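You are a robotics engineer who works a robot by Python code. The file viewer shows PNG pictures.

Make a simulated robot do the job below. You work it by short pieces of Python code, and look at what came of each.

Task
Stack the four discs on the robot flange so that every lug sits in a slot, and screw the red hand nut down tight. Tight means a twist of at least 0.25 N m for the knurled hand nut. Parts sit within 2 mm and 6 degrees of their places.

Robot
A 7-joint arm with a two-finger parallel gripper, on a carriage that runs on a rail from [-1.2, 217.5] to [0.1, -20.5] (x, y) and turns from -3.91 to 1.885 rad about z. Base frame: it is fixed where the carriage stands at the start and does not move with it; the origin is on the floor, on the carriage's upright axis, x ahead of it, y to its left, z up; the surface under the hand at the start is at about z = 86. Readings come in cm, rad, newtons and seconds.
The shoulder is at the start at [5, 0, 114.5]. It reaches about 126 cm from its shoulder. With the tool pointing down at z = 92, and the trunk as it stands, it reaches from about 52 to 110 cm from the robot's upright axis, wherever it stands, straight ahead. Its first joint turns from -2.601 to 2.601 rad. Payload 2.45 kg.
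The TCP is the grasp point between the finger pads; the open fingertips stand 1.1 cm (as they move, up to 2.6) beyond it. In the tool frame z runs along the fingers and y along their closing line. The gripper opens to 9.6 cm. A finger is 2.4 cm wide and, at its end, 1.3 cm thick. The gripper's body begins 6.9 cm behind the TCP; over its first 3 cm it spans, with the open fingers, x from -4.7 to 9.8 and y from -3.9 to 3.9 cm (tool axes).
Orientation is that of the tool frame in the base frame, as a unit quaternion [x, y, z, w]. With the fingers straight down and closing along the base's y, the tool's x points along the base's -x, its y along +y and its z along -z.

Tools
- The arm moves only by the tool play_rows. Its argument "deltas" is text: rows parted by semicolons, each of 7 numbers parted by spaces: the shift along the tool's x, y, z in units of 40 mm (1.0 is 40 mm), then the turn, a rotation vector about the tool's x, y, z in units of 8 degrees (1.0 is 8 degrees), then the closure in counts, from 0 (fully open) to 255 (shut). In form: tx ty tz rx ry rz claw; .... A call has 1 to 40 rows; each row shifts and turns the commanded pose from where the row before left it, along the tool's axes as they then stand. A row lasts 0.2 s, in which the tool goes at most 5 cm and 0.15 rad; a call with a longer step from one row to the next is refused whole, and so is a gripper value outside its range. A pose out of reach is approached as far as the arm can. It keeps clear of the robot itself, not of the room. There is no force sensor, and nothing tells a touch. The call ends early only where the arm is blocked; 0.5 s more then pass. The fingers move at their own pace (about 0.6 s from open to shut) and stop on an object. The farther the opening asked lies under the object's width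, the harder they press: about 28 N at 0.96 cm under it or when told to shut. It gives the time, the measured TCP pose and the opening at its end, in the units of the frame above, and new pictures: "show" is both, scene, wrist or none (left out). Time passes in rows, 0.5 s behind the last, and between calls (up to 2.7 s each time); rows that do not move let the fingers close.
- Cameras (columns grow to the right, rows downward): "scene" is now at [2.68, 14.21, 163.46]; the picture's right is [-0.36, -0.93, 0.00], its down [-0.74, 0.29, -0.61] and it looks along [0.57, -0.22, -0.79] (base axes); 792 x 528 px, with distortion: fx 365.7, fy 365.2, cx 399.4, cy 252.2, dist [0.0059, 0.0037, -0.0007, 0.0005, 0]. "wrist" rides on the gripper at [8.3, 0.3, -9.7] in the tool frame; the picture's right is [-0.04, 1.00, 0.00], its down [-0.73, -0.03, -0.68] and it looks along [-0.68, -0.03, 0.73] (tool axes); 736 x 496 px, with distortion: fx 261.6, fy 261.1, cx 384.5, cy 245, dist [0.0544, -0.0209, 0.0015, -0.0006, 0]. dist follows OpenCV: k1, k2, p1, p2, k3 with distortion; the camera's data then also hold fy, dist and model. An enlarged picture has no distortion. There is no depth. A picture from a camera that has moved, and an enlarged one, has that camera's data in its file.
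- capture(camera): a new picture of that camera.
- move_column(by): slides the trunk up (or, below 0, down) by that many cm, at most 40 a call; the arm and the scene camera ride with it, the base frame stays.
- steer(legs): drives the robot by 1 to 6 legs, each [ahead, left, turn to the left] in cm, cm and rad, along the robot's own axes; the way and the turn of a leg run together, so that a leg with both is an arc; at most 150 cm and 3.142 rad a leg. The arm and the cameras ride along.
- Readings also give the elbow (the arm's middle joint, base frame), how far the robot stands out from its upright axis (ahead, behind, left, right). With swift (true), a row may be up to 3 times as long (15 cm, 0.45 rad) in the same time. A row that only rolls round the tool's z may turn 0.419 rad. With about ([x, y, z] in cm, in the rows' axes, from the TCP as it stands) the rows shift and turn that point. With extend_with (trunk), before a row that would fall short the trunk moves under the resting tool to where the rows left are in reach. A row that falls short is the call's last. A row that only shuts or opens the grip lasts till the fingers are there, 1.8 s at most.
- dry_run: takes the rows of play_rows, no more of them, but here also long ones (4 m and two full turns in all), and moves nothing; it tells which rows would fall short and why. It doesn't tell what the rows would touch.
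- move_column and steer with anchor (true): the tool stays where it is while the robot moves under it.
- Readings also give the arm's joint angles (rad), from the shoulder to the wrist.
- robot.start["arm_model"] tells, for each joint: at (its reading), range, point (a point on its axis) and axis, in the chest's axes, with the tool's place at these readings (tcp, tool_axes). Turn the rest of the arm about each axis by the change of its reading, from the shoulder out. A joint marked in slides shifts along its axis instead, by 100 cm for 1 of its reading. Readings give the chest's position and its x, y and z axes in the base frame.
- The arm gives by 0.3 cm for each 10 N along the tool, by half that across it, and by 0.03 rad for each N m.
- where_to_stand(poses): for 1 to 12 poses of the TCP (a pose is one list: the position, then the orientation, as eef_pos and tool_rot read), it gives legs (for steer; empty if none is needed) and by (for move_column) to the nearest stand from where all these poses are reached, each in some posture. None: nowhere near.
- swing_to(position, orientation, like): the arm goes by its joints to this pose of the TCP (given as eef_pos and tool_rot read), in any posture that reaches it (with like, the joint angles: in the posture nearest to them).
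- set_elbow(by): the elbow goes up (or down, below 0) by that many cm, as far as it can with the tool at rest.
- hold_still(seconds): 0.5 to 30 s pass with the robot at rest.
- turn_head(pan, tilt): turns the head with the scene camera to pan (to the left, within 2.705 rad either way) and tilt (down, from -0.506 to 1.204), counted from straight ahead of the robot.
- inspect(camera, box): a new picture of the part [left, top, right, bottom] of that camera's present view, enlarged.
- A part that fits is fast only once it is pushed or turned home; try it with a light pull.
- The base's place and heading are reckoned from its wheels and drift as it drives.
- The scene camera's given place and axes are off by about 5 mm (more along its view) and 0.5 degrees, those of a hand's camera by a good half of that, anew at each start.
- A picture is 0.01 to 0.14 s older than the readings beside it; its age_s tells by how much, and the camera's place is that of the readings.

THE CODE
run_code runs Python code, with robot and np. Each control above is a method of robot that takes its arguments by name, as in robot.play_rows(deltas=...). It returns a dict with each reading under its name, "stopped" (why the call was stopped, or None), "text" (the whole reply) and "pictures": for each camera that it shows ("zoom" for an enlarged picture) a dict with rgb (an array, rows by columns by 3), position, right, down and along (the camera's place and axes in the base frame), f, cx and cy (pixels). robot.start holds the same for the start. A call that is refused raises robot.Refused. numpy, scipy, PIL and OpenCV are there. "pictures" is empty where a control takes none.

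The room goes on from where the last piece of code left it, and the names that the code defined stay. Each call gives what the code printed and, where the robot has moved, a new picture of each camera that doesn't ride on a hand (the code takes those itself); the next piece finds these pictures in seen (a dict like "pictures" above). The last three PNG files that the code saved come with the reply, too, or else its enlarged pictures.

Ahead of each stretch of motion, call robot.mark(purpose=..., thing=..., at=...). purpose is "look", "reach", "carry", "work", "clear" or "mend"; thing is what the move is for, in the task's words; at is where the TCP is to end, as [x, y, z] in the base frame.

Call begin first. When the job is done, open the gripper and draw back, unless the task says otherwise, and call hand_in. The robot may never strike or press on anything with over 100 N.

Request:
begin()

```text
The code runs in /workdir/runs/start0.
time: 0.0
eef_pos: [71.95, 12.06, 123.74]
tool_rot: [0.0, 1.0, 0.0, 0.0]
grip_width: 9.6
joint angles: [-0.178, 1.998, 0.143, 0.143, 0.0, -1.998, 0.178]
elbow: [63.08, 10.58, 141.38]
trunk travel left (down, up): [-65.0, 6.0]
robot x, y, heading: [-0.25, -0.12, -0.002]
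stands out: [76.7, 26.7, 238.5, 41.6]
chest position: [0.04, -0.07, 114.51]
chest axes: [[1.0, 0.0, 0.0], [0.0, 1.0, 0.0], [0.0, 0.0, 1.0]]
head pan, tilt: [-0.37, 0.913]
at 0 s; pictures: scene
```

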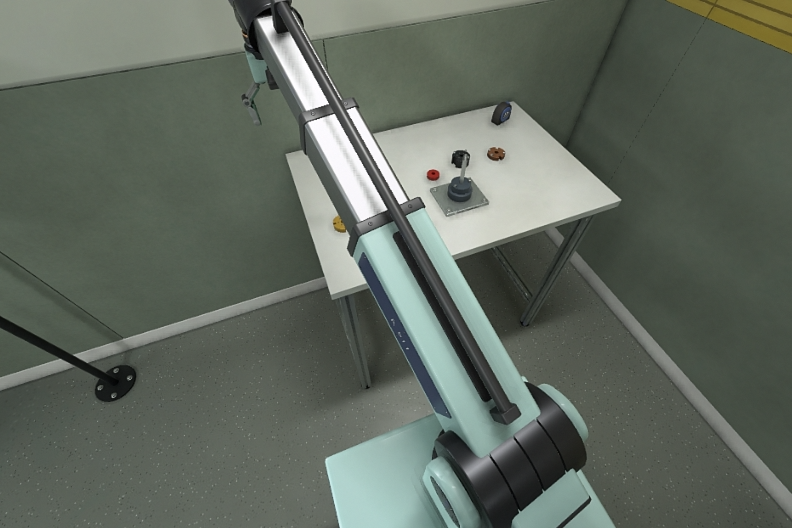

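```python
import json
from PIL import Image
print({k:(v if k!='pictures' else list(v.keys())) for k,v in robot.start.items()})
r=robot.capture(camera='wrist')
Image.fromarray(r['pictures']['wrist']['rgb']).save('w0.png')
print(r['text'])
r=robot.inspect(camera='scene',box=[410,130,530,220])
print(r['text'])
z0=r['pictures']['zoom']
Image.fromarray(z0['rgb']).save('z0.png')
print({k:v for k,v in z0.items() if k!='rgb'}, z0['rgb'].shape)
r=robot.inspect(camera='scene',box=[270,90,630,330])
z1=r['pictures']['zoom']
Image.fromarray(z1['rgb']).save('z1.png')
```

```text
{'stopped': None, 'text': 'time: 0.0\neef_pos: [71.95, 12.06, 123.74]\ntool_rot: [0.0, 1.0, 0.0, 0.0]\ngrip_width: 9.6\njoint angles: [-0.178, 1.998, 0.143, 0.143, 0.0, -1.998, 0.178]\nelbow: [63.08, 10.58, 141.38]\ntrunk travel left (down, up): [-65.0, 6.0]\nrobot x, y, heading: [-0.25, -0.12, -0.002]\nstands out: [76.7, 26.7, 238.5, 41.6]\nchest position: [0.04, -0.07, 114.51]\nchest axes: [[1.0, 0.0, 0.0], [0.0, 1.0, 0.0], [0.0, 0.0, 1.0]]\nhead pan, tilt: [-0.37, 0.913]', 'time': 0.0, 'eef_pos': [71.95, 12.06, 123.74], 'tool_rot': [0.0, 1.0, 0.0, 0.0], 'grip_width': 9.6, 'joint angles': [-0.178, 1.998, 0.143, 0.143, 0.0, -1.998, 0.178], 'elbow': [63.08, 10.58, 141.38], 'trunk travel left (down, up)': [-65.0, 6.0], 'robot x, y, heading': [-0.25, -0.12, -0.002], 'stands out': [76.7, 26.7, 238.5, 41.6], 'chest position': [0.04, -0.07, 114.51], 'chest axes': [[1.0, 0.0, 0.0], [0.0, 1.0, 0.0], [0.0, 0.0, 1.0]], 'head pan, tilt': [-0.37, 0.913], 'pictures': ['scene', 'wrist'], 'arm_model': {'at': [-0.1782, 1.99805, 0.14382, 0.14382, 0.0, -1.99805, 0.17802], 'range': [[-2.56563, 2.56563], [0.66323, 2.40855], [0.0, 0.29671], [0.0, 0.29671], [-2.86234, 2.86234], [-2.00713, 2.00713], [-3.00197, 3.00197]], 'point':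 [[5.0, 0.0, -13.0], [5.0, 0.0, 0.0], [48.33, 7.8, 20.05], [62.99, 10.44, 26.84], [62.99, 10.44, 26.84], [71.95, 12.06, 30.98], [71.95, 12.05, 24.48]], 'axis': [[0.0, 0.0, -1.0], [0.1772, -0.9842, 0.0], [0.8957, 0.1613, 0.4145], [0.8957, 0.1613, 0.4145], [0.8957, 0.1613, 0.4145], [0.1772, -0.9842, 0.0001], [0.0, 0.0, -1.0]], 'slides': [False, False, True, True, False, False, False], 'tcp': [71.95, 12.05, 9.32], 'tool_axes': [[-1.0, 0.0, 0.0], [0.0, 1.0, 0.0], [0.0, 0.0, -1.0]]}}
taken
5.82 times; it has an f, cx and cy of its own
{'position': array([  2.68,  14.21, 163.46]), 'right': array([-0.362 , -0.9322,  0.    ]), 'down': array([-0.7373,  0.2863, -0.6118]), 'along': array([ 0.5704, -0.2215, -0.791 ]), 'f': 2128.6, 'cx': -14.2, 'cy': 710.9, 'age_s': 0.014} (524, 792, 3)
at 0 s; pictures: w0.png, z0.png, z1.png
```

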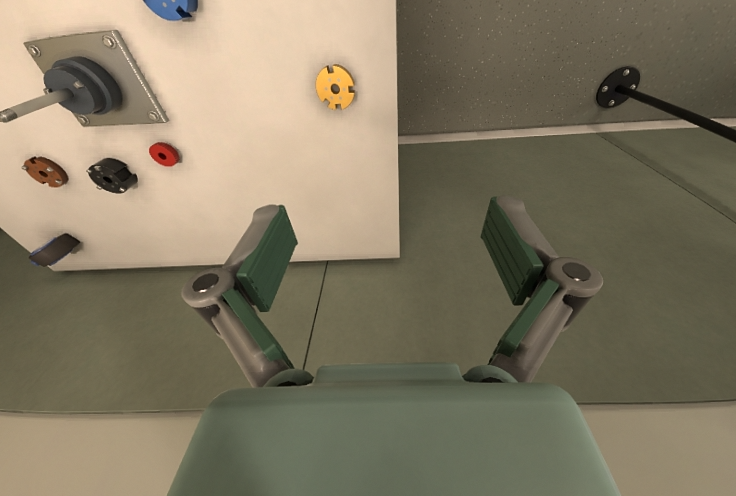

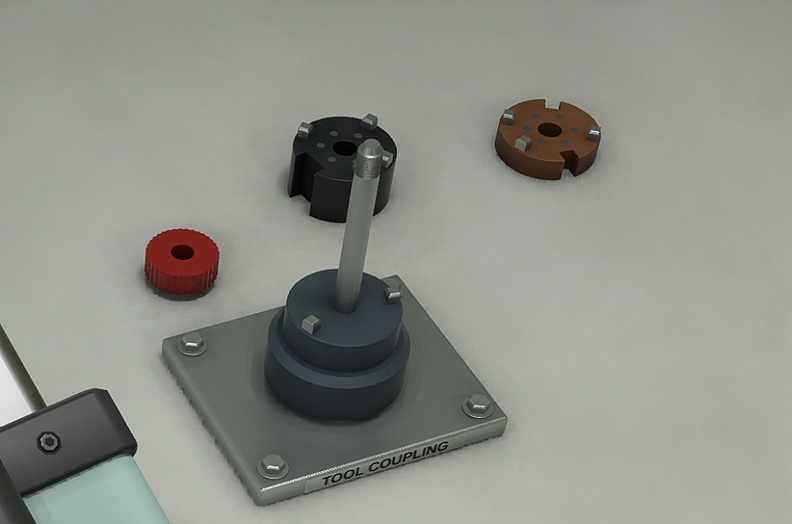

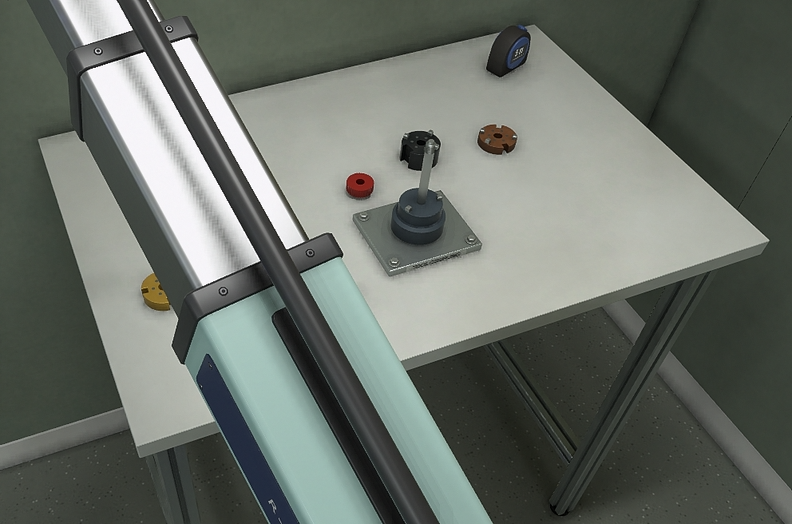

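```python
import pickle
w0=robot.capture(camera='wrist')['pictures']['wrist']
print({k:v for k,v in w0.items() if k!='rgb'})
s0=robot.start['pictures']['scene']
print({k:v for k,v in s0.items() if k!='rgb'})
Z={}
def zoom(cam,cx,cy,h,name=None,asp=1.5):
    W,H=(736,496) if cam=='wrist' else (792,528)
    w=h*asp
    l=min(max(cx-w/2,0),W-w); t=min(max(cy-h/2,0),H-h)
    r=robot.inspect(camera=cam,box=[int(l),int(t),int(l+w),int(t+h)])
    p=r['pictures']['zoom']
    if name:
        Z[name]=p
        Image.fromarray(p['rgb']).save(name+'.png')
    return p
zoom('wrist',336,87,80,'w0_yellow')
zoom('wrist',172,20,80,'w0_blue')
zoom('wrist',90,130,160,'w0_rest')
```

```text
{'position': array([ 63.63,  12.22, 133.53]), 'right': array([3.970e-02, 9.992e-01, 9.000e-04]), 'down': array([ 0.7335, -0.0297,  0.679 ]), 'along': array([ 0.6786, -0.0264, -0.7341]), 'f': 261.6, 'cx': 384.5, 'cy': 245.0, 'fy': 261.1, 'dist': array([ 0.0544, -0.0209,  0.0015, -0.0006,  0.    ]), 'model': 'radial', 'age_s': 0.019}
{'position': array([  2.68,  14.21, 163.46]), 'right': array([-0.362 , -0.9322,  0.    ]), 'down': array([-0.7373,  0.2863, -0.6118]), 'along': array([ 0.5704, -0.2215, -0.791 ]), 'f': 365.7, 'cx': 399.4, 'cy': 252.2, 'fy': 365.2, 'dist': array([ 0.0059,  0.0037, -0.0007,  0.0005,  0.    ]), 'model': 'radial', 'age_s': 0.014}
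at 0 s; pictures: w0_yellow.png, w0_blue.png, w0_rest.png
```

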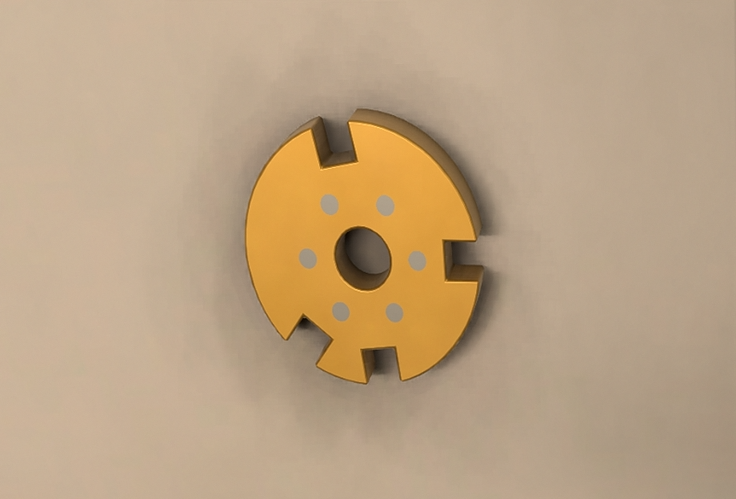

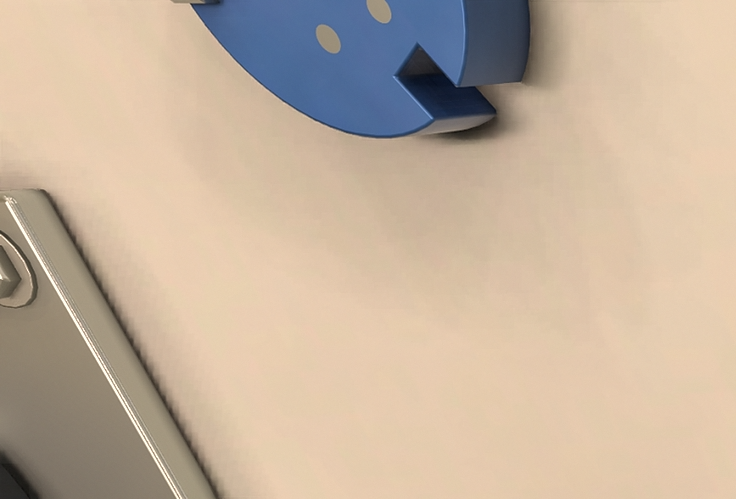

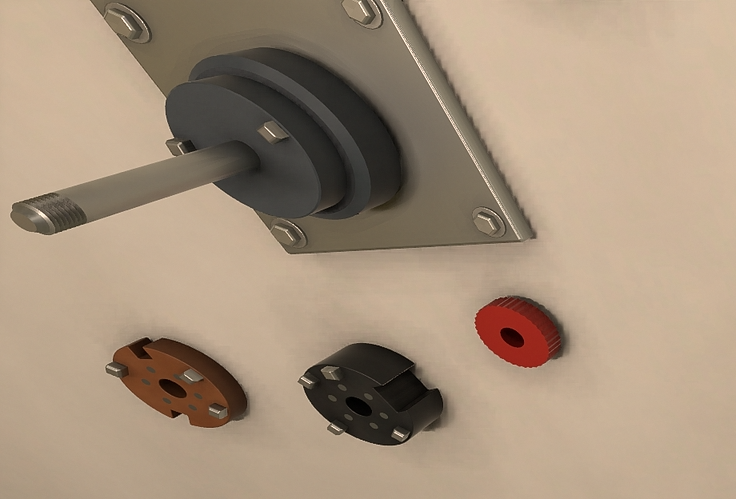

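```python
import cv2
from scipy.spatial.transform import Rotation as Rot
from scipy.optimize import least_squares
def ray(p,u,v):
    fy=p.get('fy',p['f'])
    if 'dist' in p:
        K=np.array([[p['f'],0,p['cx']],[0,fy,p['cy']],[0,0,1.]])
        x,y=cv2.undistortPoints(np.array([[[u,v]]],float),K,np.array(p['dist'],float))[0,0]
    else:
        x=(u-p['cx'])/p['f']; y=(v-p['cy'])/fy
    d=np.array(p['right'])*x+np.array(p['down'])*y+np.array(p['along'])
    return np.array(p['position'],float),d/np.linalg.norm(d)
def onz(p,u,v,z):
    o,d=ray(p,u,v); return o+d*(z-o[2])/d[2]
def proj(p,X):
    X=np.atleast_2d(np.array(X,float))-np.array(p['position'])
    R=np.array([p['right'],p['down'],p['along']])
    c=X@np.linalg.inv(R)
    x=c[:,0]/c[:,2]; y=c[:,1]/c[:,2]
    if 'dist' in p:
        k1,k2,p1,p2,k3=p['dist']; r2=x*x+y*y
        f=1+k1*r2+k2*r2**2+k3*r2**3
        x,y=x*f+2*p1*x*y+p2*(r2+2*x*x), y*f+p1*(r2+2*y*y)+2*p2*x*y
    return np.stack([p['f']*x+p['cx'],p.get('fy',p['f'])*y+p['cy']],1)
def tri(obs):
    A=np.zeros((3,3));b=np.zeros(3);L=[]
    for p,u,v in obs:
        o,d=ray(p,u,v);M=np.eye(3)-np.outer(d,d);A+=M;b+=M@o;L.append((o,M))
    X=np.linalg.solve(A,b)
    return X,[round(float(np.linalg.norm(M@(X-o))),3) for o,M in L]
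np.set_printoptions(precision=3,suppress=True)
wr=Z['w0_rest']
print('nut',tri([(z0,182,252),(wr,512,337)]))
print('black',tri([(z0,345,148),(wr,358,406)]))
print('brown',tri([(z0,550,130),(wr,172,388)]))
print('tip',tri([(z0,371,143),(wr,17,214)]))
print('lugL',tri([(z0,310,321),(wr,269,130)]))
print('bolt',tri([(z0,191,341),(wr,486,221)]))
print('bolt',tri([(z0,272,463),(wr,358,9)]))
print('bolt',tri([(z0,478,403),(wr,122,22)]))
print('yellow',onz(Z['w0_yellow'],363,258,87.5))
print('blue',onz(w0,168,-3,88))
for u,v in [(286,153),(332,298),(621,201),(513,100)]:
    print('table corner',onz(s0,u,v,86))
print(onz(w0,399,257,86))
print('tape',onz(s0,501,120,86))
zoom('scene',460,185,88,'s0_flange')
zoom('scene',340,224,88,'s0_yellow')
```

```text
nut (array([ 83.056, -28.379,  87.254]), [0.089, 0.089])
black (array([ 86.668, -39.988,  88.404]), [0.018, 0.018])
brown (array([ 85.665, -52.942,  86.845]), [0.026, 0.026])
tip (array([ 71.38 , -31.459, 101.912]), [0.069, 0.069])
lugL (array([ 70.682, -29.232,  92.349]), [0.113, 0.113])
bolt (array([ 76.379, -25.816,  87.285]), [0.144, 0.144])
bolt (array([ 66.786, -25.841,  87.417]), [0.109, 0.109])
bolt (array([ 66.815, -37.478,  87.438]), [0.081, 0.081])
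yellow [73.334  4.351 87.5  ]
blue [ 62.649 -14.508  88.   ]
table corner [112.039  12.929  86.   ]
table corner [51.297 12.983 86.   ]
table corner [ 52.589 -76.244  86.   ]
table corner [113.004 -76.562  86.   ]
[111.947  14.087  86.   ]
tape [102.722 -65.031  86.   ]
at 0 s; pictures: s0_flange.png, s0_yellow.png
```

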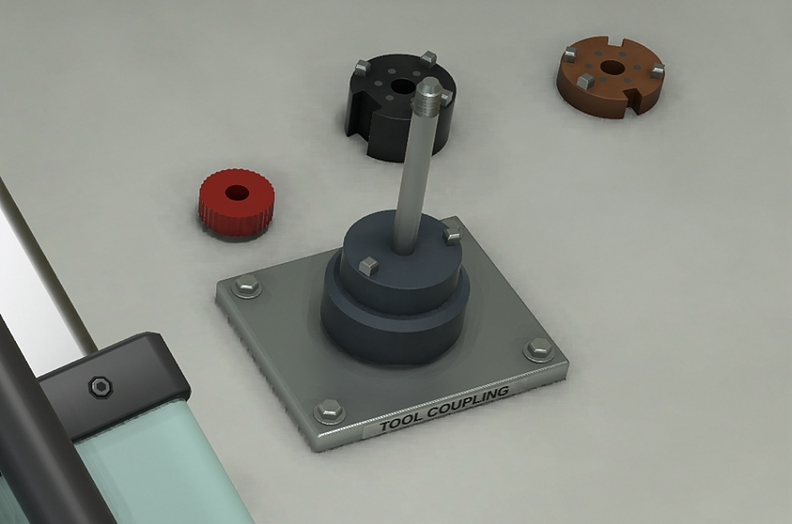

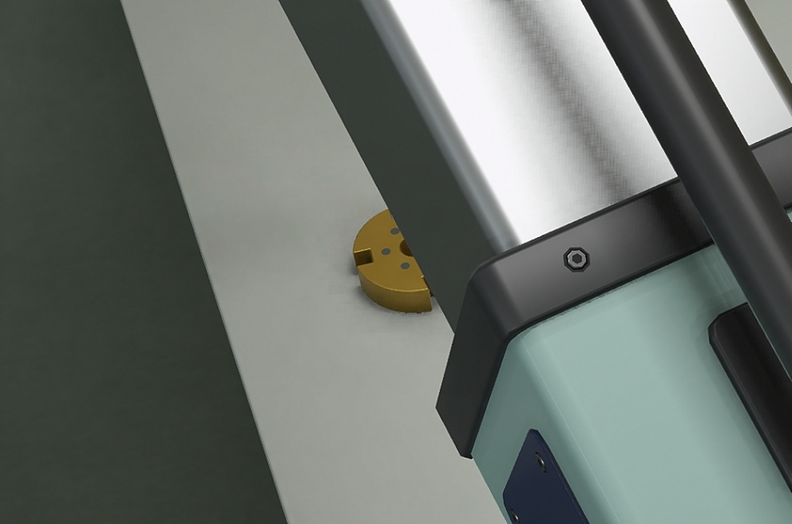

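```python
def topview(p,c,z,half=4.0,n=500):
    # top view: image right = -y, image up = +x
    g=(np.arange(n)+0.5)/n*2*half-half
    U,V=np.meshgrid(g,g)
    X=np.stack([c[0]-V,c[1]-U,np.full_like(U,z)],-1).reshape(-1,3)
    uv=proj(p,X).reshape(n,n,2).astype(np.float32)
    return cv2.remap(p['rgb'],uv[...,0],uv[...,1],cv2.INTER_CUBIC)
def polar_grid(im,half=4.0,rs=(2.5,)):
    im=im.copy();n=im.shape[0];s=n/(2*half);c=n/2
    for a in range(0,360,10):
        t=np.radians(a)
        r0,r1=(half*0.86,half*0.97) if a%30==0 else (half*0.92,half*0.97)
        cv2.line(im,(int(c-np.sin(t)*r0*s),int(c-np.cos(t)*r0*s)),(int(c-np.sin(t)*r1*s),int(c-np.cos(t)*r1*s)),(255,0,0),1,cv2.LINE_AA)
        if a%30==0: cv2.putText(im,str(a),(int(c-np.sin(t)*half*0.8*s)-12,int(c-np.cos(t)*half*0.8*s)+4),0,0.4,(255,0,0),1,cv2.LINE_AA)
    for r in rs: cv2.circle(im,(int(c),int(c)),int(r*s),(0,255,0),1,cv2.LINE_AA)
    cv2.drawMarker(im,(int(c),int(c)),(0,255,0),cv2.MARKER_CROSS,10)
    return im
def gam(im,g=0.6): return (255*(im/255.)**g).astype(np.uint8)
zoom('wrist',45,171,60,'w0_brown');zoom('wrist',112,175,60,'w0_black');zoom('wrist',70,90,80,'w0_flange')
zoom('scene',490,157,60,'s0_brown')
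import os
for f in ['w0_brown','w0_black','w0_flange','s0_brown']: os.remove(f+'.png')
a=[polar_grid(gam(topview(z0,(85.665,-52.94),86.85))),polar_grid(gam(topview(z0,(86.668,-39.99),88.4))),polar_grid(gam(topview(z0,onz(z0,346,305,91.8),91.8)))]
b=[polar_grid(gam(topview(Z['w0_brown'],(85.665,-52.94),86.85))),polar_grid(gam(topview(Z['w0_black'],(86.668,-39.99),88.4))),polar_grid(gam(topview(Z['w0_flange'],onz(z0,346,305,91.8),91.8)))]
Image.fromarray(np.vstack([np.hstack(a),np.hstack(b)])).save('tv.png')
cy_=onz(Z['w0_yellow'],363,258,87.0)
Image.fromarray(polar_grid(topview(Z['w0_yellow'],cy_,87.0))).save('tv2.png')
print(onz(z0,346,305,91.8),cy_)
```

```text
[ 71.726 -31.893  91.8  ] [73.439  4.266 87.   ]
at 0 s; pictures: tv.png, tv2.png
```

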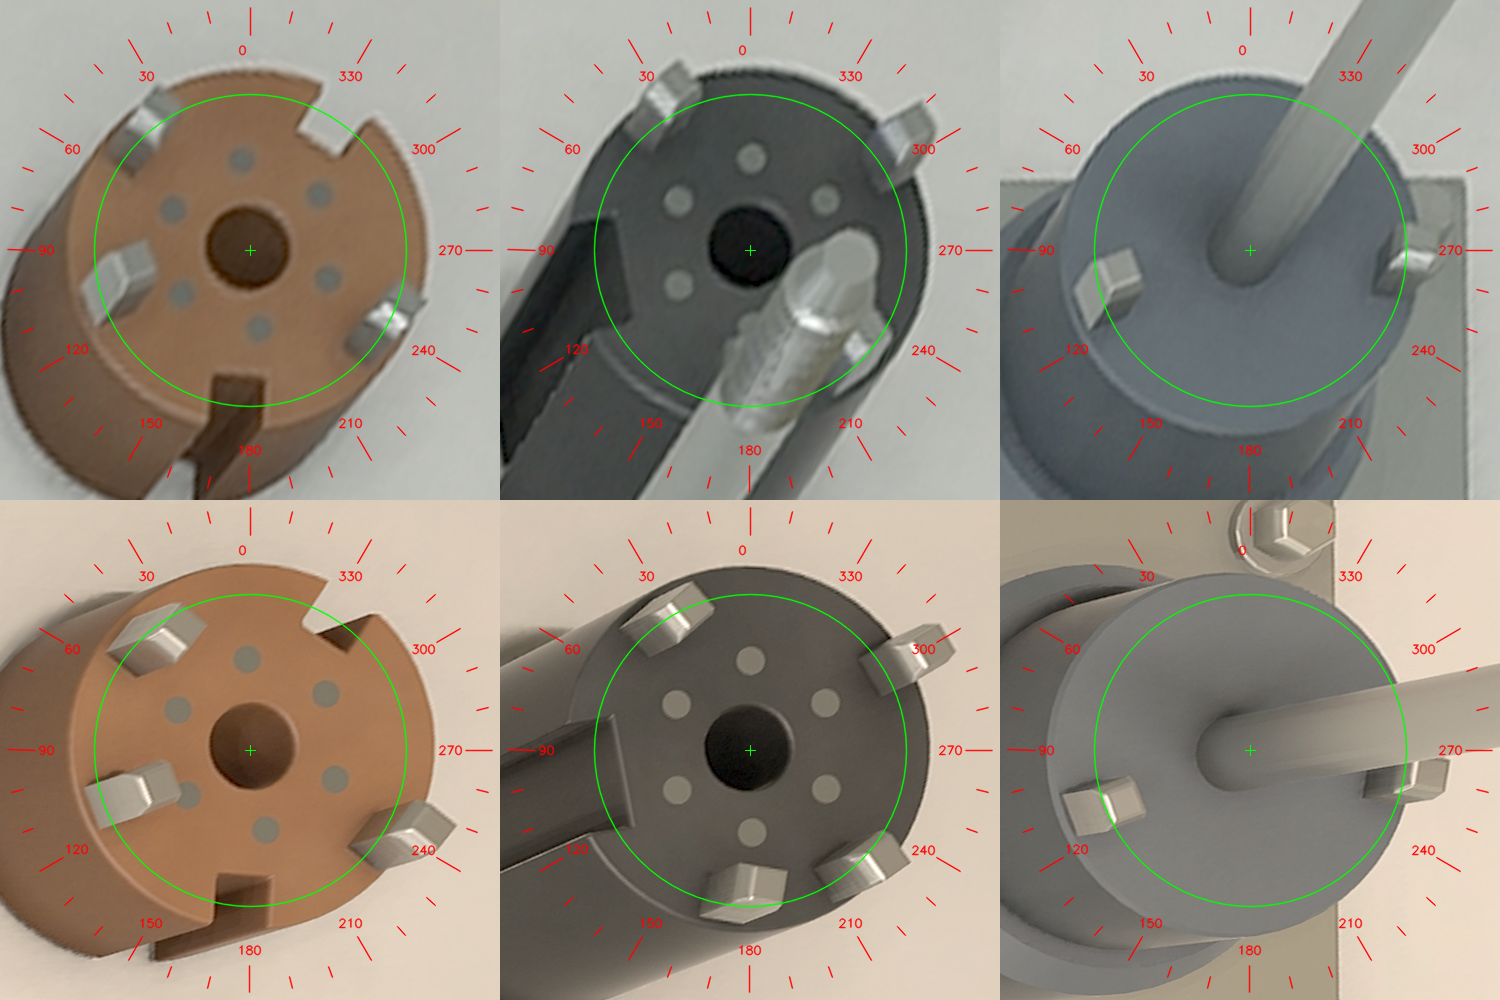

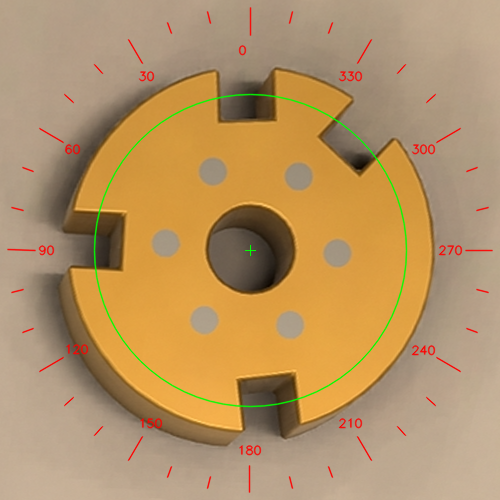

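```python
zoom('scene',262,66,132,'s0_grip')
zoom('wrist',380,310,280,'w0_grip')
print(tri([(z0,346,305),(wr,238,160)]))
print(robot.dry_run(deltas='0 -8 3 0 0 0 0; -3.4 -8.2 4 0 0 0 0')['text'])
```

```text
(array([ 71.845, -32.014,  91.79 ]), [0.106, 0.106])
every row is in reach
at 0 s; pictures: scene, s0_grip.png, w0_grip.png
```

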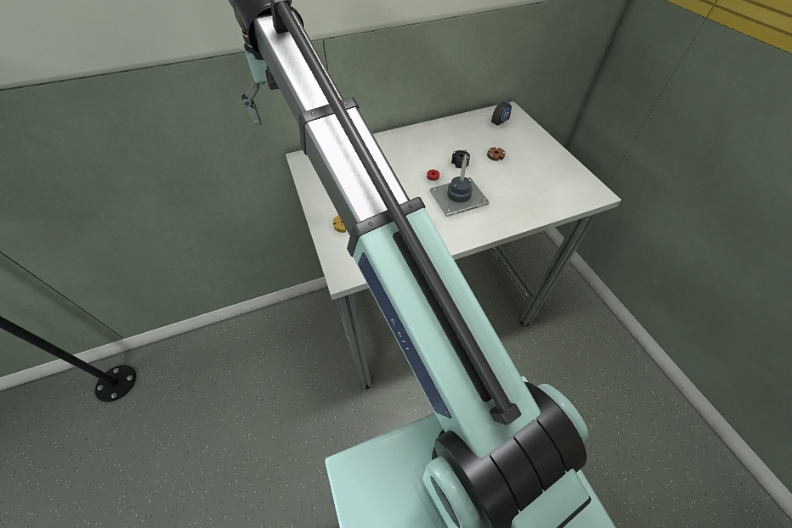

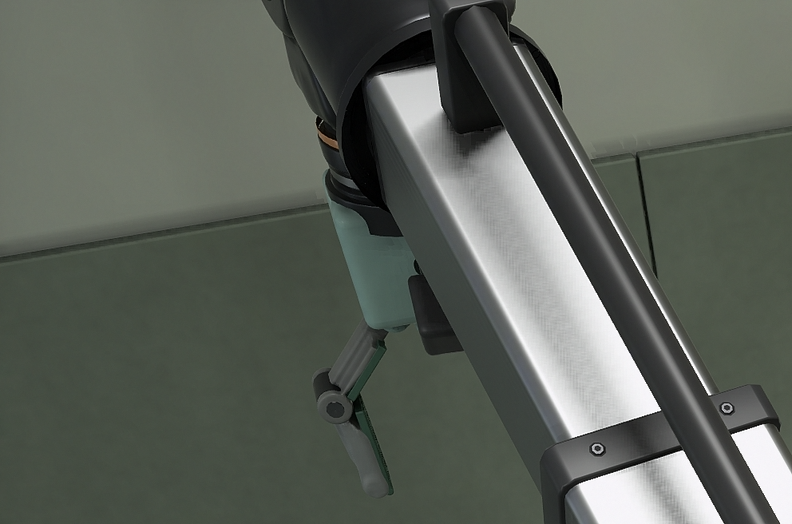

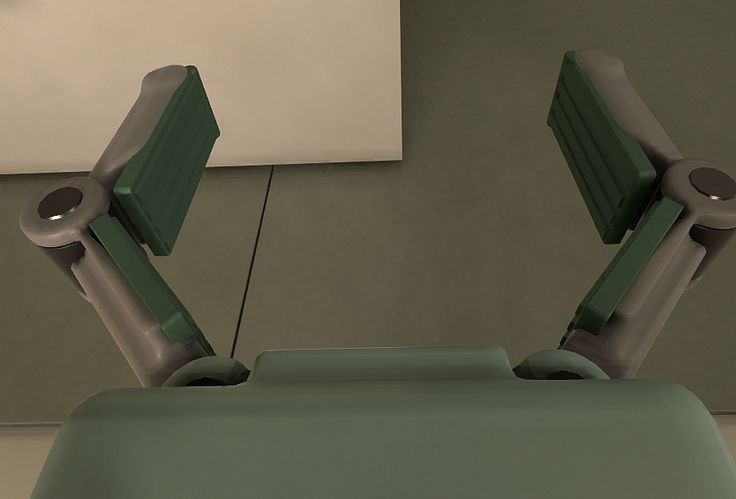

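```python
def Rq(q): return Rot.from_quat(q).as_matrix()
st={'pos':np.array(robot.start['eef_pos']),'R':Rq(robot.start['tool_rot'])}
def totool(p,pos,R):
    q=dict(p)
    q['position']=R.T@(np.array(p['position'])-pos)
    for k in('right','down','along'): q[k]=R.T@np.array(p[k])
    return q
g=totool(Z['w0_grip'],st['pos'],st['R'])
print({k:v for k,v in g.items() if k!='rgb'})
def onax(p,u,v,ax,val):
    o,d=ray(p,u,v); return o+d*(val-o[ax])/d[ax]
for (a,b) in [((193,66),(568,52)),((220,133),(547,122)),((131,192),(638,178)),((166,255),(606,243))]:
    print(onax(g,*a,1,-4.8),onax(g,*b,1,4.8))
print('pivot',onax(g,60,202,0,1.3),onax(g,713,183,0,1.3))
print('palm',onax(g,262,351,2,-6.9),onax(g,502,346,2,-6.9))
print('body',[onax(g,105,391,2,z) for z in(-6.9,-7.5,-8)],[onax(g,672,381,2,z) for z in (-6.9,-7.5,-8)])
sg=totool(Z['s0_grip'],st['pos'],st['R'])
for uv in [(393,492),(362,410),(336,409),(385,330),(368,328),(428,354),(409,280)]:
    print(uv,onax(sg,*uv,0,1.2), onax(sg,*uv,1,3.9))
```

```text
{'position': array([ 8.32,  0.16, -9.79]), 'right': array([-0.04 ,  0.999, -0.001]), 'down': array([-0.734, -0.03 , -0.679]), 'along': array([-0.679, -0.026,  0.734]), 'f': 470.7, 'cx': 375.0, 'cy': 137.1, 'age_s': 0.019}
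[ 1.608 -4.8    0.379] [1.608 4.8   0.435]
[-0.885 -4.8    0.548] [-0.827  4.8    0.531]
[ 1.588 -4.8   -3.856] [ 1.618  4.8   -3.876]
[-0.454 -4.8   -3.927] [-0.438  4.8   -3.896]
pivot [ 1.3   -6.357 -3.815] [ 1.3    6.365 -3.774]
palm [ 1.516 -1.739 -6.9  ] [ 1.539  1.697 -6.9  ]
body [array([ 0.07, -4.67, -6.9 ]), array([ 1.783, -3.667, -7.5  ]), array([ 3.21 , -2.831, -8.   ])] [array([ 0.115,  4.617, -6.9  ]), array([ 1.818,  3.692, -7.5  ]), array([ 3.238,  2.921, -8.   ])]
(393, 492) [1.2   4.224 1.037] [11.838  3.9   -5.332]
(362, 410) [ 1.2    4.373 -3.255] [ 15.694   3.9   -11.019]
(336, 409) [ 1.2    5.455 -3.532] [ 33.228   3.9   -20.559]
(385, 330) [ 1.2    2.323 -6.647] [-620.5      3.9    295.417]
(368, 328) [ 1.2    2.999 -6.866] [-70.968   3.9    27.967]
(428, 354) [ 1.2    0.813 -5.241] [158.358   3.9   -84.845]
(409, 280) [ 1.2    0.714 -8.585] [152.202   3.9   -77.652]
at 0 s; pictures: none, as the robot has not moved
```

```python
from scipy.interpolate import PchipInterpolator
def Rat(al,th=0.):
    a=np.radians(al);t=np.radians(th)
    ah=np.array([np.cos(a),np.sin(a),0]);zh=np.array([0,0,1.])
    x=np.cos(t)*ah+np.sin(t)*zh; z=np.sin(t)*ah-np.cos(t)*zh
    return np.stack([x,np.cross(z,x),z],1)
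cmd={'pos':st['pos'].copy(),'al':180.,'th':0.,'claw':0}
last=dict(robot.start)
LOG=[]
def mkrows(poses,claws,p0,R0):
    rows=[];p=p0.copy();R=R0.copy()
    for (pn,Rn),c in zip(poses,claws):
        t=R.T@(pn-p)/4.; r=Rot.from_matrix(R.T@Rn).as_rotvec()/np.radians(8)
        rows.append(' '.join('%.5f'%v for v in [*t,*r])+' %d'%int(round(c)))
        p=pn;R=Rn
    return rows
def plan(wps,v=4.0,w=7.0,ramp=2.0,minrows=2):
    # wps: list of (x,y,z,al,th,claw); smooth path from the commanded pose
    P=np.array([[*cmd['pos'],cmd['al'],cmd['th'],cmd['claw']]]+[list(x) for x in wps],float)
    def cost(D): return np.maximum(np.maximum(np.linalg.norm(D[:,:3],axis=1)/v,np.hypot(D[:,3],D[:,4])/w),1e-4)
    s=np.r_[0,np.cumsum(cost(np.diff(P,axis=0)))]
    f=PchipInterpolator(s,P) 
    u=np.linspace(0,s[-1],800);Q=f(u)
    L=np.r_[0,np.cumsum(cost(np.diff(Q,axis=0)*1000)/1000)]
    n=max(int(np.ceil(L[-1]+ramp)),minrows)
    k=np.arange(n)+0.5
    sp=np.minimum(1,np.minimum(k,n-k)/max(ramp,0.5)); sp=np.cumsum(sp)/sp.sum()*L[-1]
    return f(np.interp(sp,L,u))
def rows_of(Q): return mkrows([(q[:3],Rat(q[3],q[4])) for q in Q],Q[:,5],cmd['pos'],Rat(cmd['al'],cmd['th']))
def report(r):
    R=Rq(r['tool_rot']);e=Rot.from_matrix(R@Rat(cmd['al'],cmd['th']).T).as_rotvec()
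    print('t',r['time'],'pos',r['eef_pos'],'err',np.array(r['eef_pos'])-cmd['pos'],'rot err deg',np.degrees(e),'grip',r['grip_width'],'stopped',r['stopped'])
    print('  joints',r['joint angles'],'chest',r['chest position'])
def play(Q,dry=True):
    global last
    rows=rows_of(Q)
    assert len(rows)<=40,len(rows)
    if dry:
        t=robot.dry_run(deltas='; '.join(rows))['text']
        if 'every row is in reach' not in t:
            print('DRY:',t); raise RuntimeError('dry')
    r=robot.play_rows(deltas='; '.join(rows))
    q=Q[-1];cmd.update(pos=q[:3].copy(),al=float(q[3]),th=float(q[4]),claw=int(round(q[5])))
    last=r;LOG.append({k:v for k,v in r.items() if k!='pictures'});print(len(rows),'rows',end=' ');report(r)
    return r
def go(wps,**k): return play(plan(wps,**k))
V={}
def shot(name,X,rad=4.5,cam='wrist',save=False):
    # enlarged picture around a point, kept with the tool pose
    full=robot.capture(camera=cam)['pictures'][cam]
    d=np.array(X,float)
    pts=proj(full,[d+rad*np.array(e) for e in [(1,0,0),(-1,0,0),(0,1,0),(0,-1,0),(0,0,.6),(0,0,-.6)]])
    lo,hi=pts.min(0),pts.max(0);c=(lo+hi)/2
    h=min(max(hi[1]-lo[1],(hi[0]-lo[0])/1.5,83),480)
    p=dict(zoom(cam,c[0],c[1],h));p['tcp']=np.array(last['eef_pos']);p['R']=Rq(last['tool_rot']);p['cam']=cam
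    p['cmdpos']=cmd['pos'].copy();p['cmdR']=Rat(cmd['al'],cmd['th'])
    V[name]=p
    if save: Image.fromarray(p['rgb']).save(name+'.png')
    return p
def full(name,cam='wrist',save=True):
    p=dict(robot.capture(camera=cam)['pictures'][cam]);p['tcp']=np.array(last['eef_pos']);p['R']=Rq(last['tool_rot']);p['cam']=cam
    V[name]=p
    if save: Image.fromarray(p['rgb']).save(name+'.png')
    return p
def sheet(names,fn,cols=2):
    ims=[cv2.resize(V[n]['rgb'] if isinstance(n,str) else n,(736,496)) for n in names]
    while len(ims)%cols: ims.append(np.zeros_like(ims[0]))
    Image.fromarray(np.vstack([np.hstack(ims[i:i+cols]) for i in range(0,len(ims),cols)])).save(fn)
OBJ={'flange':(71.7,-31.8,91.8),'tip':(71.5,-31.6,101),'nut':(83.06,-28.4,87.2),'black':(86.67,-40,88.4),'brown':(85.67,-52.94,86.85),'yellow':(73.4,4.3,87),'blue':(62.6,-14.5,88)}
for k in OBJ:
    if k!='blue': shot('a0_'+k,OBJ[k])
for k in ['flange','tip','nut','black','brown']: shot('sa0_'+k,OBJ[k],cam='scene')
robot.mark(purpose='reach',thing='brown disc',at=[85.7,-52.9,88.3])
go([(70,-15,112.5,180,8,45)])
full('a1')
for k in OBJ: shot('a1_'+k,OBJ[k])
sheet(['a1_blue','a1_flange','a1_tip','a1_nut','a1_black','a1_brown'],'sh.png')
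```

```text
10 rows t 2.9 pos [70.1, -15.04, 112.62] err [ 0.1  -0.04  0.12] rot err deg [ 0.016 -0.09   0.229] grip 7.89 stopped None
  joints [0.216, 1.845, 0.133, 0.133, -0.03, -1.981, -0.229] chest [0.04, -0.07, 114.51]
at 3 s; pictures: scene, a1.png, sh.png
```

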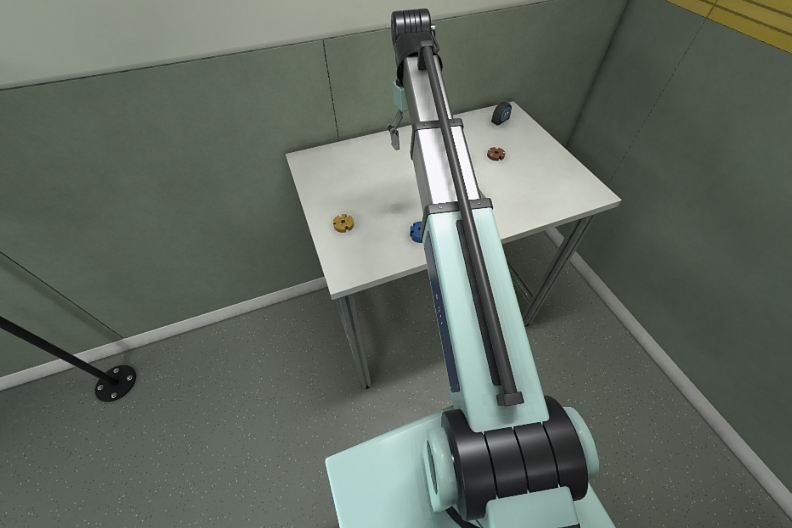

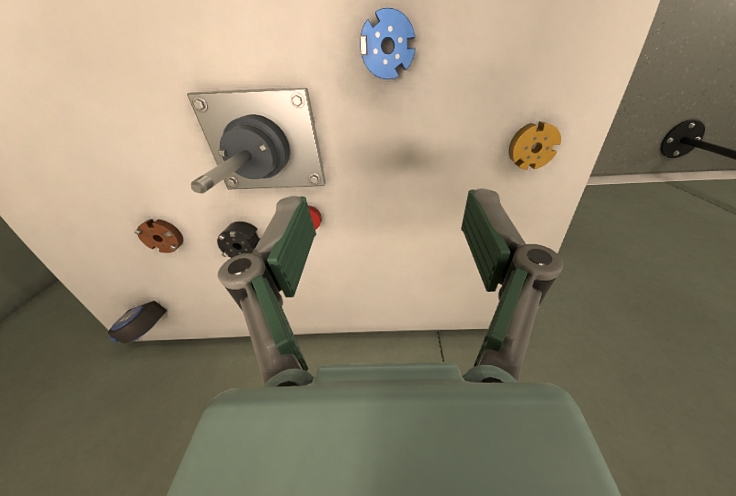

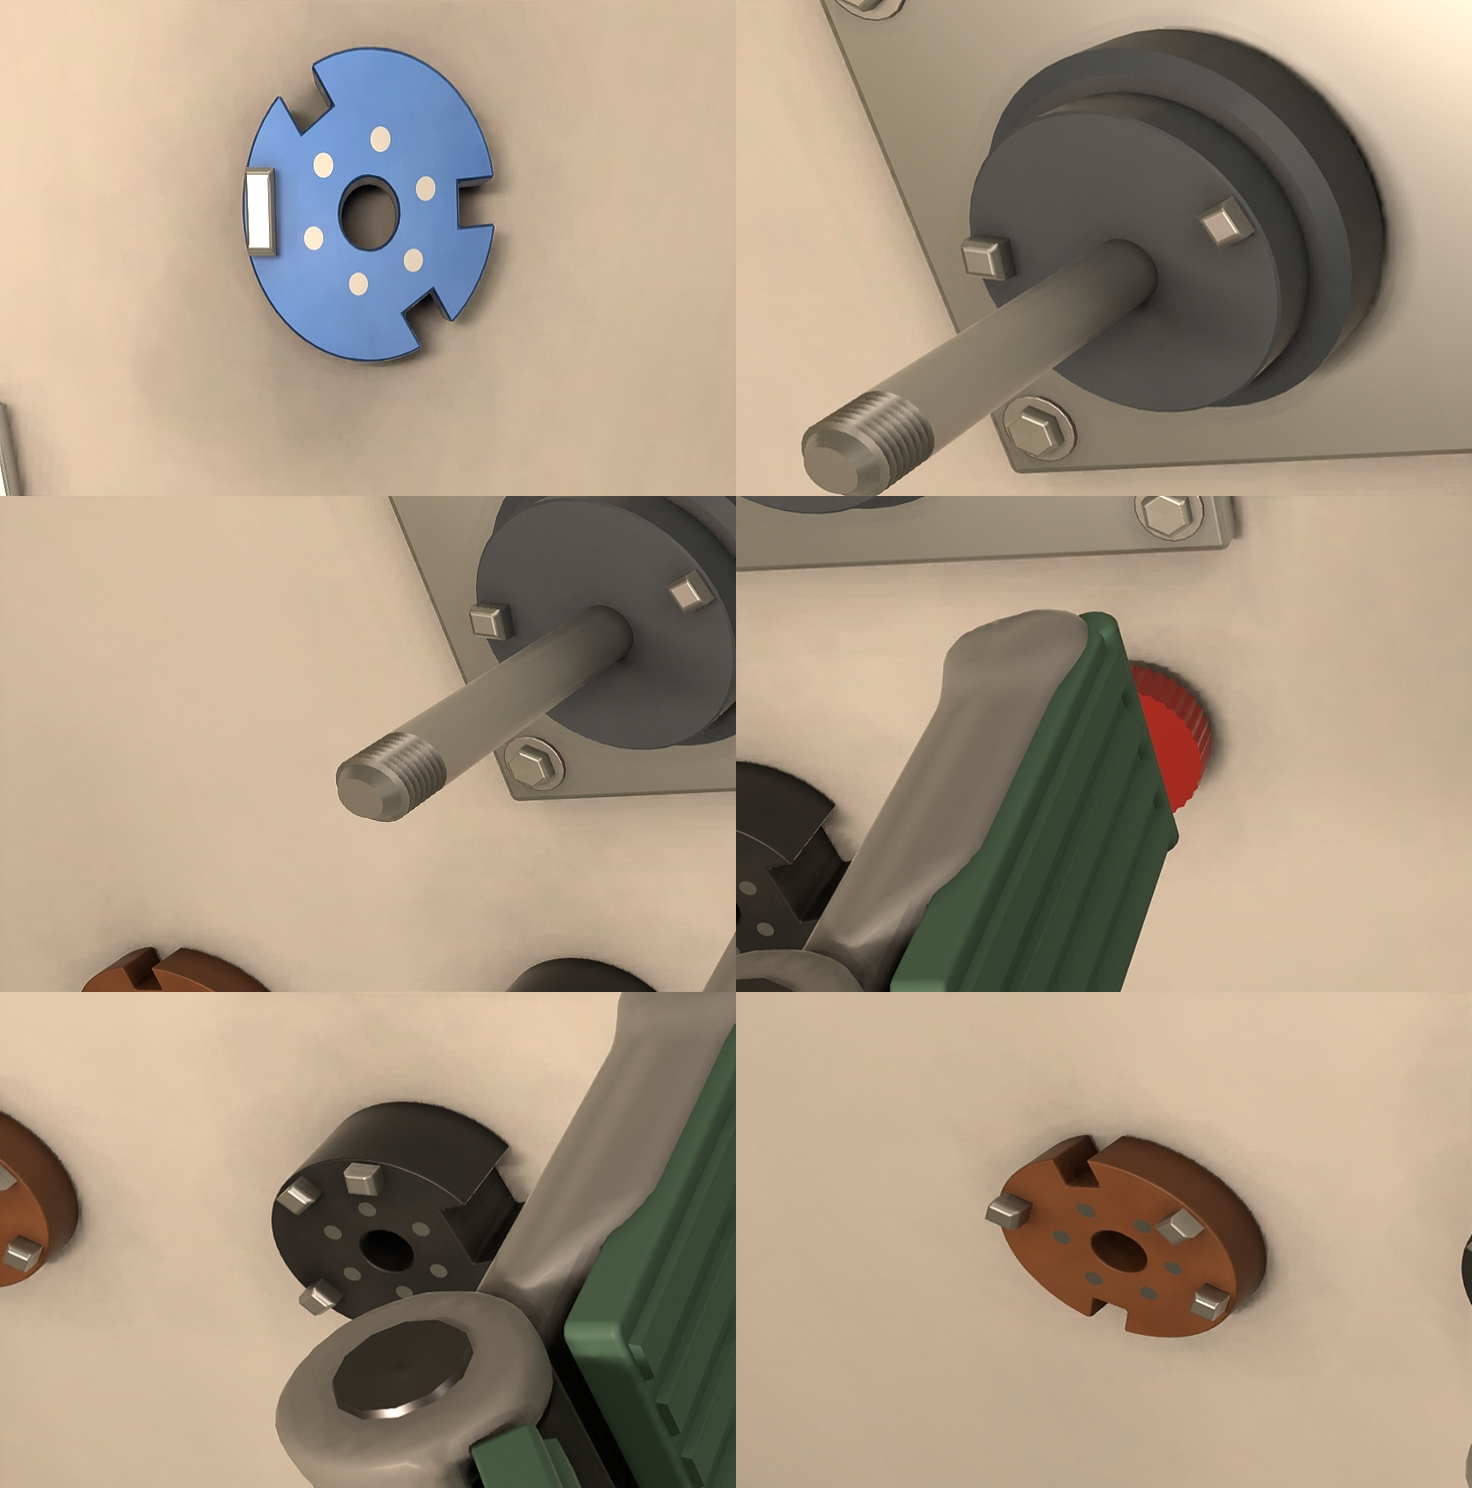

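```python
for n in ['a0_flange','a1_flange','a1_blue','a1']:
    t=totool(V[n],V[n]['tcp'],V[n]['R']);print(n,t['position'],t['right'],t['down'],t['along'],V[n]['f'],V[n]['cx'],V[n]['cy'])
    if 'cmdpos' in V[n]:
        t=totool(V[n],V[n]['cmdpos'],V[n]['cmdR']);print('   cmd',t['position'],t['right'],t['down'],t['along'])
print(last['tool_rot'])
shot('sa1_yellow',OBJ['yellow'],cam='scene');shot('sa1_brown',OBJ['brown'],cam='scene')
shot('a1_fl',last['eef_pos']+Rq(last['tool_rot'])@np.array([0,-4,-1]),3);shot('a1_fr',last['eef_pos']+Rq(last['tool_rot'])@np.array([0,4,-1]),3)
p=V['a1_blue'];cb=onz(p,369,213,87.6);print(cb)
ims=[polar_grid(topview(p,cb,87.6)),polar_grid(gam(topview(V['a1_brown'],onz(V['a1_brown'],1119-736,1251-992,86.85),86.85))),polar_grid(gam(topview(V['a1_flange'],onz(V['a1_flange'],1124-736,275,91.8),91.8)))]
print(onz(V['a1_brown'],1119-736,1251-992,86.85),onz(V['a1_flange'],1124-736,275,91.8))
Image.fromarray(np.hstack(ims)).save('tv.png')
```

```text
a0_flange [ 8.32  0.16 -9.79] [-0.04   0.999 -0.001] [-0.734 -0.03  -0.679] [-0.679 -0.026  0.734] 1433.8 2082.9 1094.5
   cmd [ 8.32  0.16 -9.79] [-0.04   0.999 -0.001] [-0.734 -0.03  -0.679] [-0.679 -0.026  0.734]
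a1_flange [ 8.298  0.28  -9.589] [-0.043  0.999 -0.003] [-0.734 -0.034 -0.678] [-0.677 -0.027  0.735] 1587.7 1212.8 808.9
   cmd [ 8.231  0.21  -9.709] [-0.039  0.999 -0.003] [-0.734 -0.031 -0.679] [-0.679 -0.025  0.734]
a1_blue [ 8.298  0.28  -9.589] [-0.043  0.999 -0.003] [-0.734 -0.034 -0.678] [-0.677 -0.027  0.735] 1214.6 354.0 1123.1
   cmd [ 8.231  0.21  -9.709] [-0.039  0.999 -0.003] [-0.734 -0.031 -0.679] [-0.679 -0.025  0.734]
a1 [ 8.298  0.28  -9.589] [-0.043  0.999 -0.003] [-0.734 -0.034 -0.678] [-0.677 -0.027  0.735] 261.6 384.5 245.0
[-0.002, 0.998, 0.0, -0.069]
[ 61.92  -14.494  87.6  ]
[ 85.678 -52.563  86.85 ] [ 71.7   -31.386  91.8  ]
at 3 s; pictures: tv.png
```

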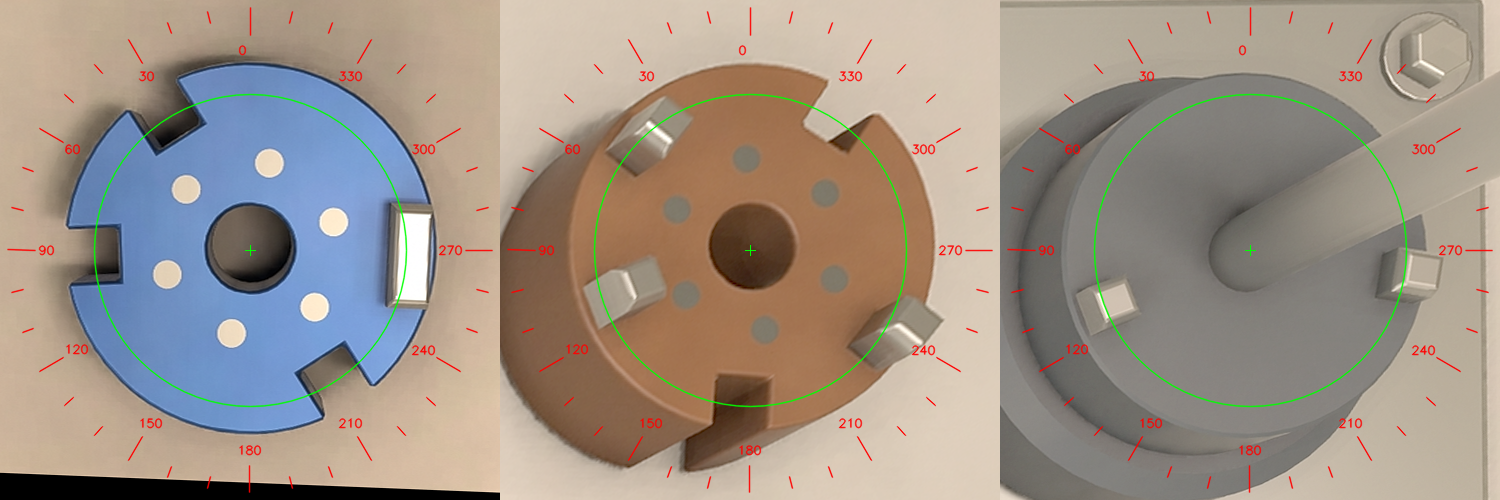

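```python
from scipy.ndimage import map_coordinates,gaussian_filter
def basis(p): return np.array([p['right'],p['down'],p['along']])
def orth(M):
    U,_,Vt=np.linalg.svd(M);return U@Vt
def sample(p,X,img=None):
    uv=proj(p,X.reshape(-1,3));im=p['rgb'] if img is None else img
    out=np.stack([map_coordinates(im[...,k].astype(float),[uv[:,1],uv[:,0]],order=1,cval=np.nan) for k in range(3)],-1)
    return out.reshape(X.shape[:-1]+(3,))
RD=1.36
def find_dots(p,c,ph=None,Rd=RD,search=0.8,Rm=np.eye(3)):
    # returns list of (k,u,v); plane through c with axes Rm
    s=0.02;half=Rd+search+0.6;g=np.arange(-half,half+1e-6,s)
    A,B=np.meshgrid(g,g,indexing='ij')
    X=np.array(c)+A[...,None]*Rm[:,0]+B[...,None]*Rm[:,1]
    im=np.nan_to_num(sample(p,X));L=np.log(im+12)
    n=int(0.36/s);yy,xx=np.mgrid[-n:n+1,-n:n+1]*s;rr=np.hypot(xx,yy)
    ki=(rr<0.17).astype(float);ki/=ki.sum();ko=((rr>0.27)&(rr<0.36)).astype(float);ko/=ko.sum()
    mi=cv2.filter2D(L,-1,ki);mo=cv2.filter2D(L,-1,ko)
    vi=np.maximum(cv2.filter2D(L*L,-1,ki)-mi**2,0).sum(-1);vo=np.maximum(cv2.filter2D(L*L,-1,ko)-mo**2,0).sum(-1)
    resp=np.linalg.norm(mi-mo,axis=-1)/(np.sqrt(vi)+np.sqrt(vo)+0.12)
    best=(-1,);m=int(search/s);c0=len(g)//2
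    for phs in (np.arange(0,60,2.) if ph is None else ph+np.arange(-8,9,2.)):
      for sc in (0.96,1,1.04):
        S=0
        for k in range(6):
            a=np.radians(phs+60*k);i=c0+int(round(sc*Rd*np.cos(a)/s));j=c0+int(round(sc*Rd*np.sin(a)/s))
            S=S+resp[i-m:i+m+1,j-m:j+m+1]
        i,j=np.unravel_index(S.argmax(),S.shape)
        if S[i,j]>best[0]: best=(S[i,j],phs,(i-m)*s,(j-m)*s,sc)
    _,phs,dx,dy,sc=best;out=[];loc=[]
    for k in range(6):
        a=np.radians(phs+60*k);x=dx+sc*Rd*np.cos(a);y=dy+sc*Rd*np.sin(a);ok=True
        for it in range(4):
            r=np.hypot(A-x,B-y);fi=np.median(im[r<0.13],0);fo=np.median(im[(r>0.28)&(r<0.35)],0);d=fi-fo
            if np.linalg.norm(d)<8: ok=False;break
            msk=r<0.33;wv=((im[msk]-fo)@d)/(d@d);w=np.clip((wv-0.25)*2,0,1)
            x=(A[msk]*w).sum()/w.sum();y=(B[msk]*w).sum()/w.sum()
        if ok:
            area=w.sum()*s*s;ring=(r>0.29)&(r<0.36)
            bad=np.mean(np.linalg.norm(im[ring]-fo,axis=1)>0.5*np.linalg.norm(d))
            if 0.11<area<0.2 and bad<0.06:
                uv=proj(p,np.array(c)+x*Rm[:,0]+y*Rm[:,1])[0];out.append((k,uv[0],uv[1]));loc.append((k,x,y))
    if len(loc)>=3:
        zc=np.array([l[1]+1j*l[2] for l in loc]);e=np.exp(1j*np.radians([60*l[0] for l in loc]))
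        sol=np.linalg.lstsq(np.stack([np.ones_like(e),e],1),zc,rcond=None)[0]
        res=np.abs(zc-sol[0]-sol[1]*e).max()
        return out,dict(c=np.array(c)+sol[0].real*Rm[:,0]+sol[0].imag*Rm[:,1],ph=np.degrees(np.angle(sol[1])),Rd=abs(sol[1]),res=res,n=len(loc))
    return [],None
def find_circle(p,c,R,search=0.6,band=0.12,angs=None,tol=0.025,Rm=np.eye(3),scales=(0.97,0.985,1,1.015,1.03),mins=1.5):
    angs=np.radians(np.arange(0,360,4.) if angs is None else angs)
    E=np.cos(angs)[:,None]*Rm[:,0]+np.sin(angs)[:,None]*Rm[:,1];c=np.array(c,float)
    img=gaussian_filter(p['rgb'].astype(float),(1,1,0))
    if search>0:
        s=0.02;half=R*1.05+search+0.2;g=np.arange(-half,half+1e-6,s);A,B=np.meshgrid(g,g,indexing='ij')
        im=np.nan_to_num(sample(p,c+A[...,None]*Rm[:,0]+B[...,None]*Rm[:,1],img))
        gx=gaussian_filter(im,(1.2,1.2,0),order=(1,0,0));gy=gaussian_filter(im,(1.2,1.2,0),order=(0,1,0))
        m=int(search/s);c0=len(g)//2;best=(-1,)
        for sc in scales:
            S=0
            for a in angs:
                i=c0+int(round(sc*R*np.cos(a)/s));j=c0+int(round(sc*R*np.sin(a)/s));sl=(slice(i-m,i+m+1),slice(j-m,j+m+1))
                S=S+np.minimum(np.linalg.norm(gx[sl]*np.cos(a)+gy[sl]*np.sin(a),axis=-1),3.)
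            i,j=np.unravel_index(S.argmax(),S.shape)
            if S[i,j]>best[0]: best=(S[i,j],(i-m)*s,(j-m)*s,sc)
        c=c+best[1]*Rm[:,0]+best[2]*Rm[:,1];R=R*best[3]
    for it in range(2):
        rs=R+np.arange(-band,band+1e-6,0.005)
        pr=sample(p,c+E[:,None,:]*rs[None,:,None],img)
        gr=np.linalg.norm(gaussian_filter(np.nan_to_num(pr),(0,2,0),order=(0,1,0),mode='nearest'),axis=-1)*4
        k=gr.argmax(1);ok=(k>1)&(k<len(rs)-2)&(gr.max(1)>mins)&~np.isnan(pr).any((1,2))
        if ok.sum()<8: return [],None
        r=rs[k];xy=np.stack([r*np.cos(angs),r*np.sin(angs)],1)[ok]
        f=lambda q:np.hypot(xy[:,0]-q[0],xy[:,1]-q[1])-q[2]
        q=least_squares(f,[0,0,R],loss='cauchy',f_scale=0.012).x
        inl=np.abs(f(q))<tol
        pts=c+xy[inl,0:1]*Rm[:,0]+xy[inl,1:2]*Rm[:,1]
        c=c+q[0]*Rm[:,0]+q[1]*Rm[:,1];R=q[2];band=min(band,0.07)
    return proj(p,pts),dict(c=c,R=R,n=int(inl.sum()),rms=float(np.std(f(q)[inl])))
OBJ.update(blue=(61.92,-14.5,87.6))
PH={}
DOT={}
for n in list(V):
    k=n.split('_')[-1]
    if k in('brown','black','yellow','blue'):
        o,i=find_dots(V[n],OBJ[k],PH.get(k))
        if i: PH.setdefault(k,i['ph']);DOT[n]=(k,o)
        print(n,i)
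CIR={}
def draw(n,pts,im=None):
    im=gam(V[n]['rgb'],0.75).copy() if im is None else im
    for u,v in pts: cv2.circle(im,(int(round(u*8)),int(round(v*8))),10,(0,255,0),-1,cv2.LINE_AA,3)
    return im
ims=[]
for n in ['a0_flange','a1_flange','sa0_flange']:
    pts,i=find_circle(V[n],OBJ['flange'],2.9);print(n,i);ims.append(draw(n,pts))
ims.append(V['a0_tip']['rgb']);ims.append(V['sa0_tip']['rgb']);ims.append(V['a1_fr']['rgb'])
sheet(ims,'sh.png')
```

```text
a0_black {'c': array([ 86.717, -40.005,  88.4  ]), 'ph': np.float64(0.5162037433570655), 'Rd': np.float64(1.375343095076017), 'res': np.float64(0.0030114974658392666), 'n': 6}
a0_brown {'c': array([ 85.75 , -53.044,  86.85 ]), 'ph': np.float64(6.210619910358985), 'Rd': np.float64(1.3747355476183596), 'res': np.float64(0.0027135032312955356), 'n': 5}
a0_yellow {'c': array([73.472,  4.236, 87.   ]), 'ph': np.float64(26.676149488180748), 'Rd': np.float64(1.3754260980853337), 'res': np.float64(0.0011610034168746716), 'n': 6}
sa0_black {'c': array([ 86.765, -40.032,  88.4  ]), 'ph': np.float64(0.20739699845675816), 'Rd': np.float64(1.3554156537065147), 'res': np.float64(0.004585287803439464), 'n': 4}
sa0_brown {'c': array([ 85.741, -52.963,  86.85 ]), 'ph': np.float64(5.990720188778648), 'Rd': np.float64(1.3556971030549299), 'res': np.float64(0.008599633038891486), 'n': 6}
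a1_black {'c': array([ 86.76 , -39.546,  88.4  ]), 'ph': np.float64(0.44490660946287575), 'Rd': np.float64(1.3797592207213973), 'res': np.float64(0.003160300683772398), 'n': 5}
a1_brown {'c': array([ 85.768, -52.655,  86.85 ]), 'ph': np.float64(6.11414611664884), 'Rd': np.float64(1.3780400326716926), 'res': np.float64(0.0019628972996618976), 'n': 6}
a1_yellow {'c': array([73.483,  4.8  , 87.   ]), 'ph': np.float64(26.64712998220812), 'Rd': np.float64(1.3775895513816456), 'res': np.float64(0.0006792300164253957), 'n': 6}
a1_blue {'c': array([ 61.947, -14.503,  87.6  ]), 'ph': np.float64(47.47720176746539), 'Rd': np.float64(1.3947535441673655), 'res': np.float64(0.0014856803605310443), 'n': 6}
sa1_yellow {'c': array([73.937,  3.641, 87.   ]), 'ph': np.float64(26.34730670535615), 'Rd': np.float64(1.3513878133439985), 'res': np.float64(0.005977632669380227), 'n': 6}
sa1_brown {'c': array([ 85.744, -52.967,  86.85 ]), 'ph': np.float64(5.983281382575961), 'Rd': np.float64(1.3554253316535916), 'res': np.float64(0.008514033015929049), 'n': 6}
a0_flange {'c': array([ 71.648, -31.563,  91.8  ]), 'R': np.float64(2.9242240577737535), 'n': 77, 'rms': 0.006519806934779949}
a1_flange {'c': array([ 71.614, -31.291,  91.8  ]), 'R': np.float64(2.922581046475437), 'n': 56, 'rms': 0.00411185044260023}
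sa0_flange {'c': array([ 71.647, -31.755,  91.8  ]), 'R': np.float64(2.8898206795576677), 'n': 69, 'rms': 0.012218988481929665}
at 3 s; pictures: sh.png
```

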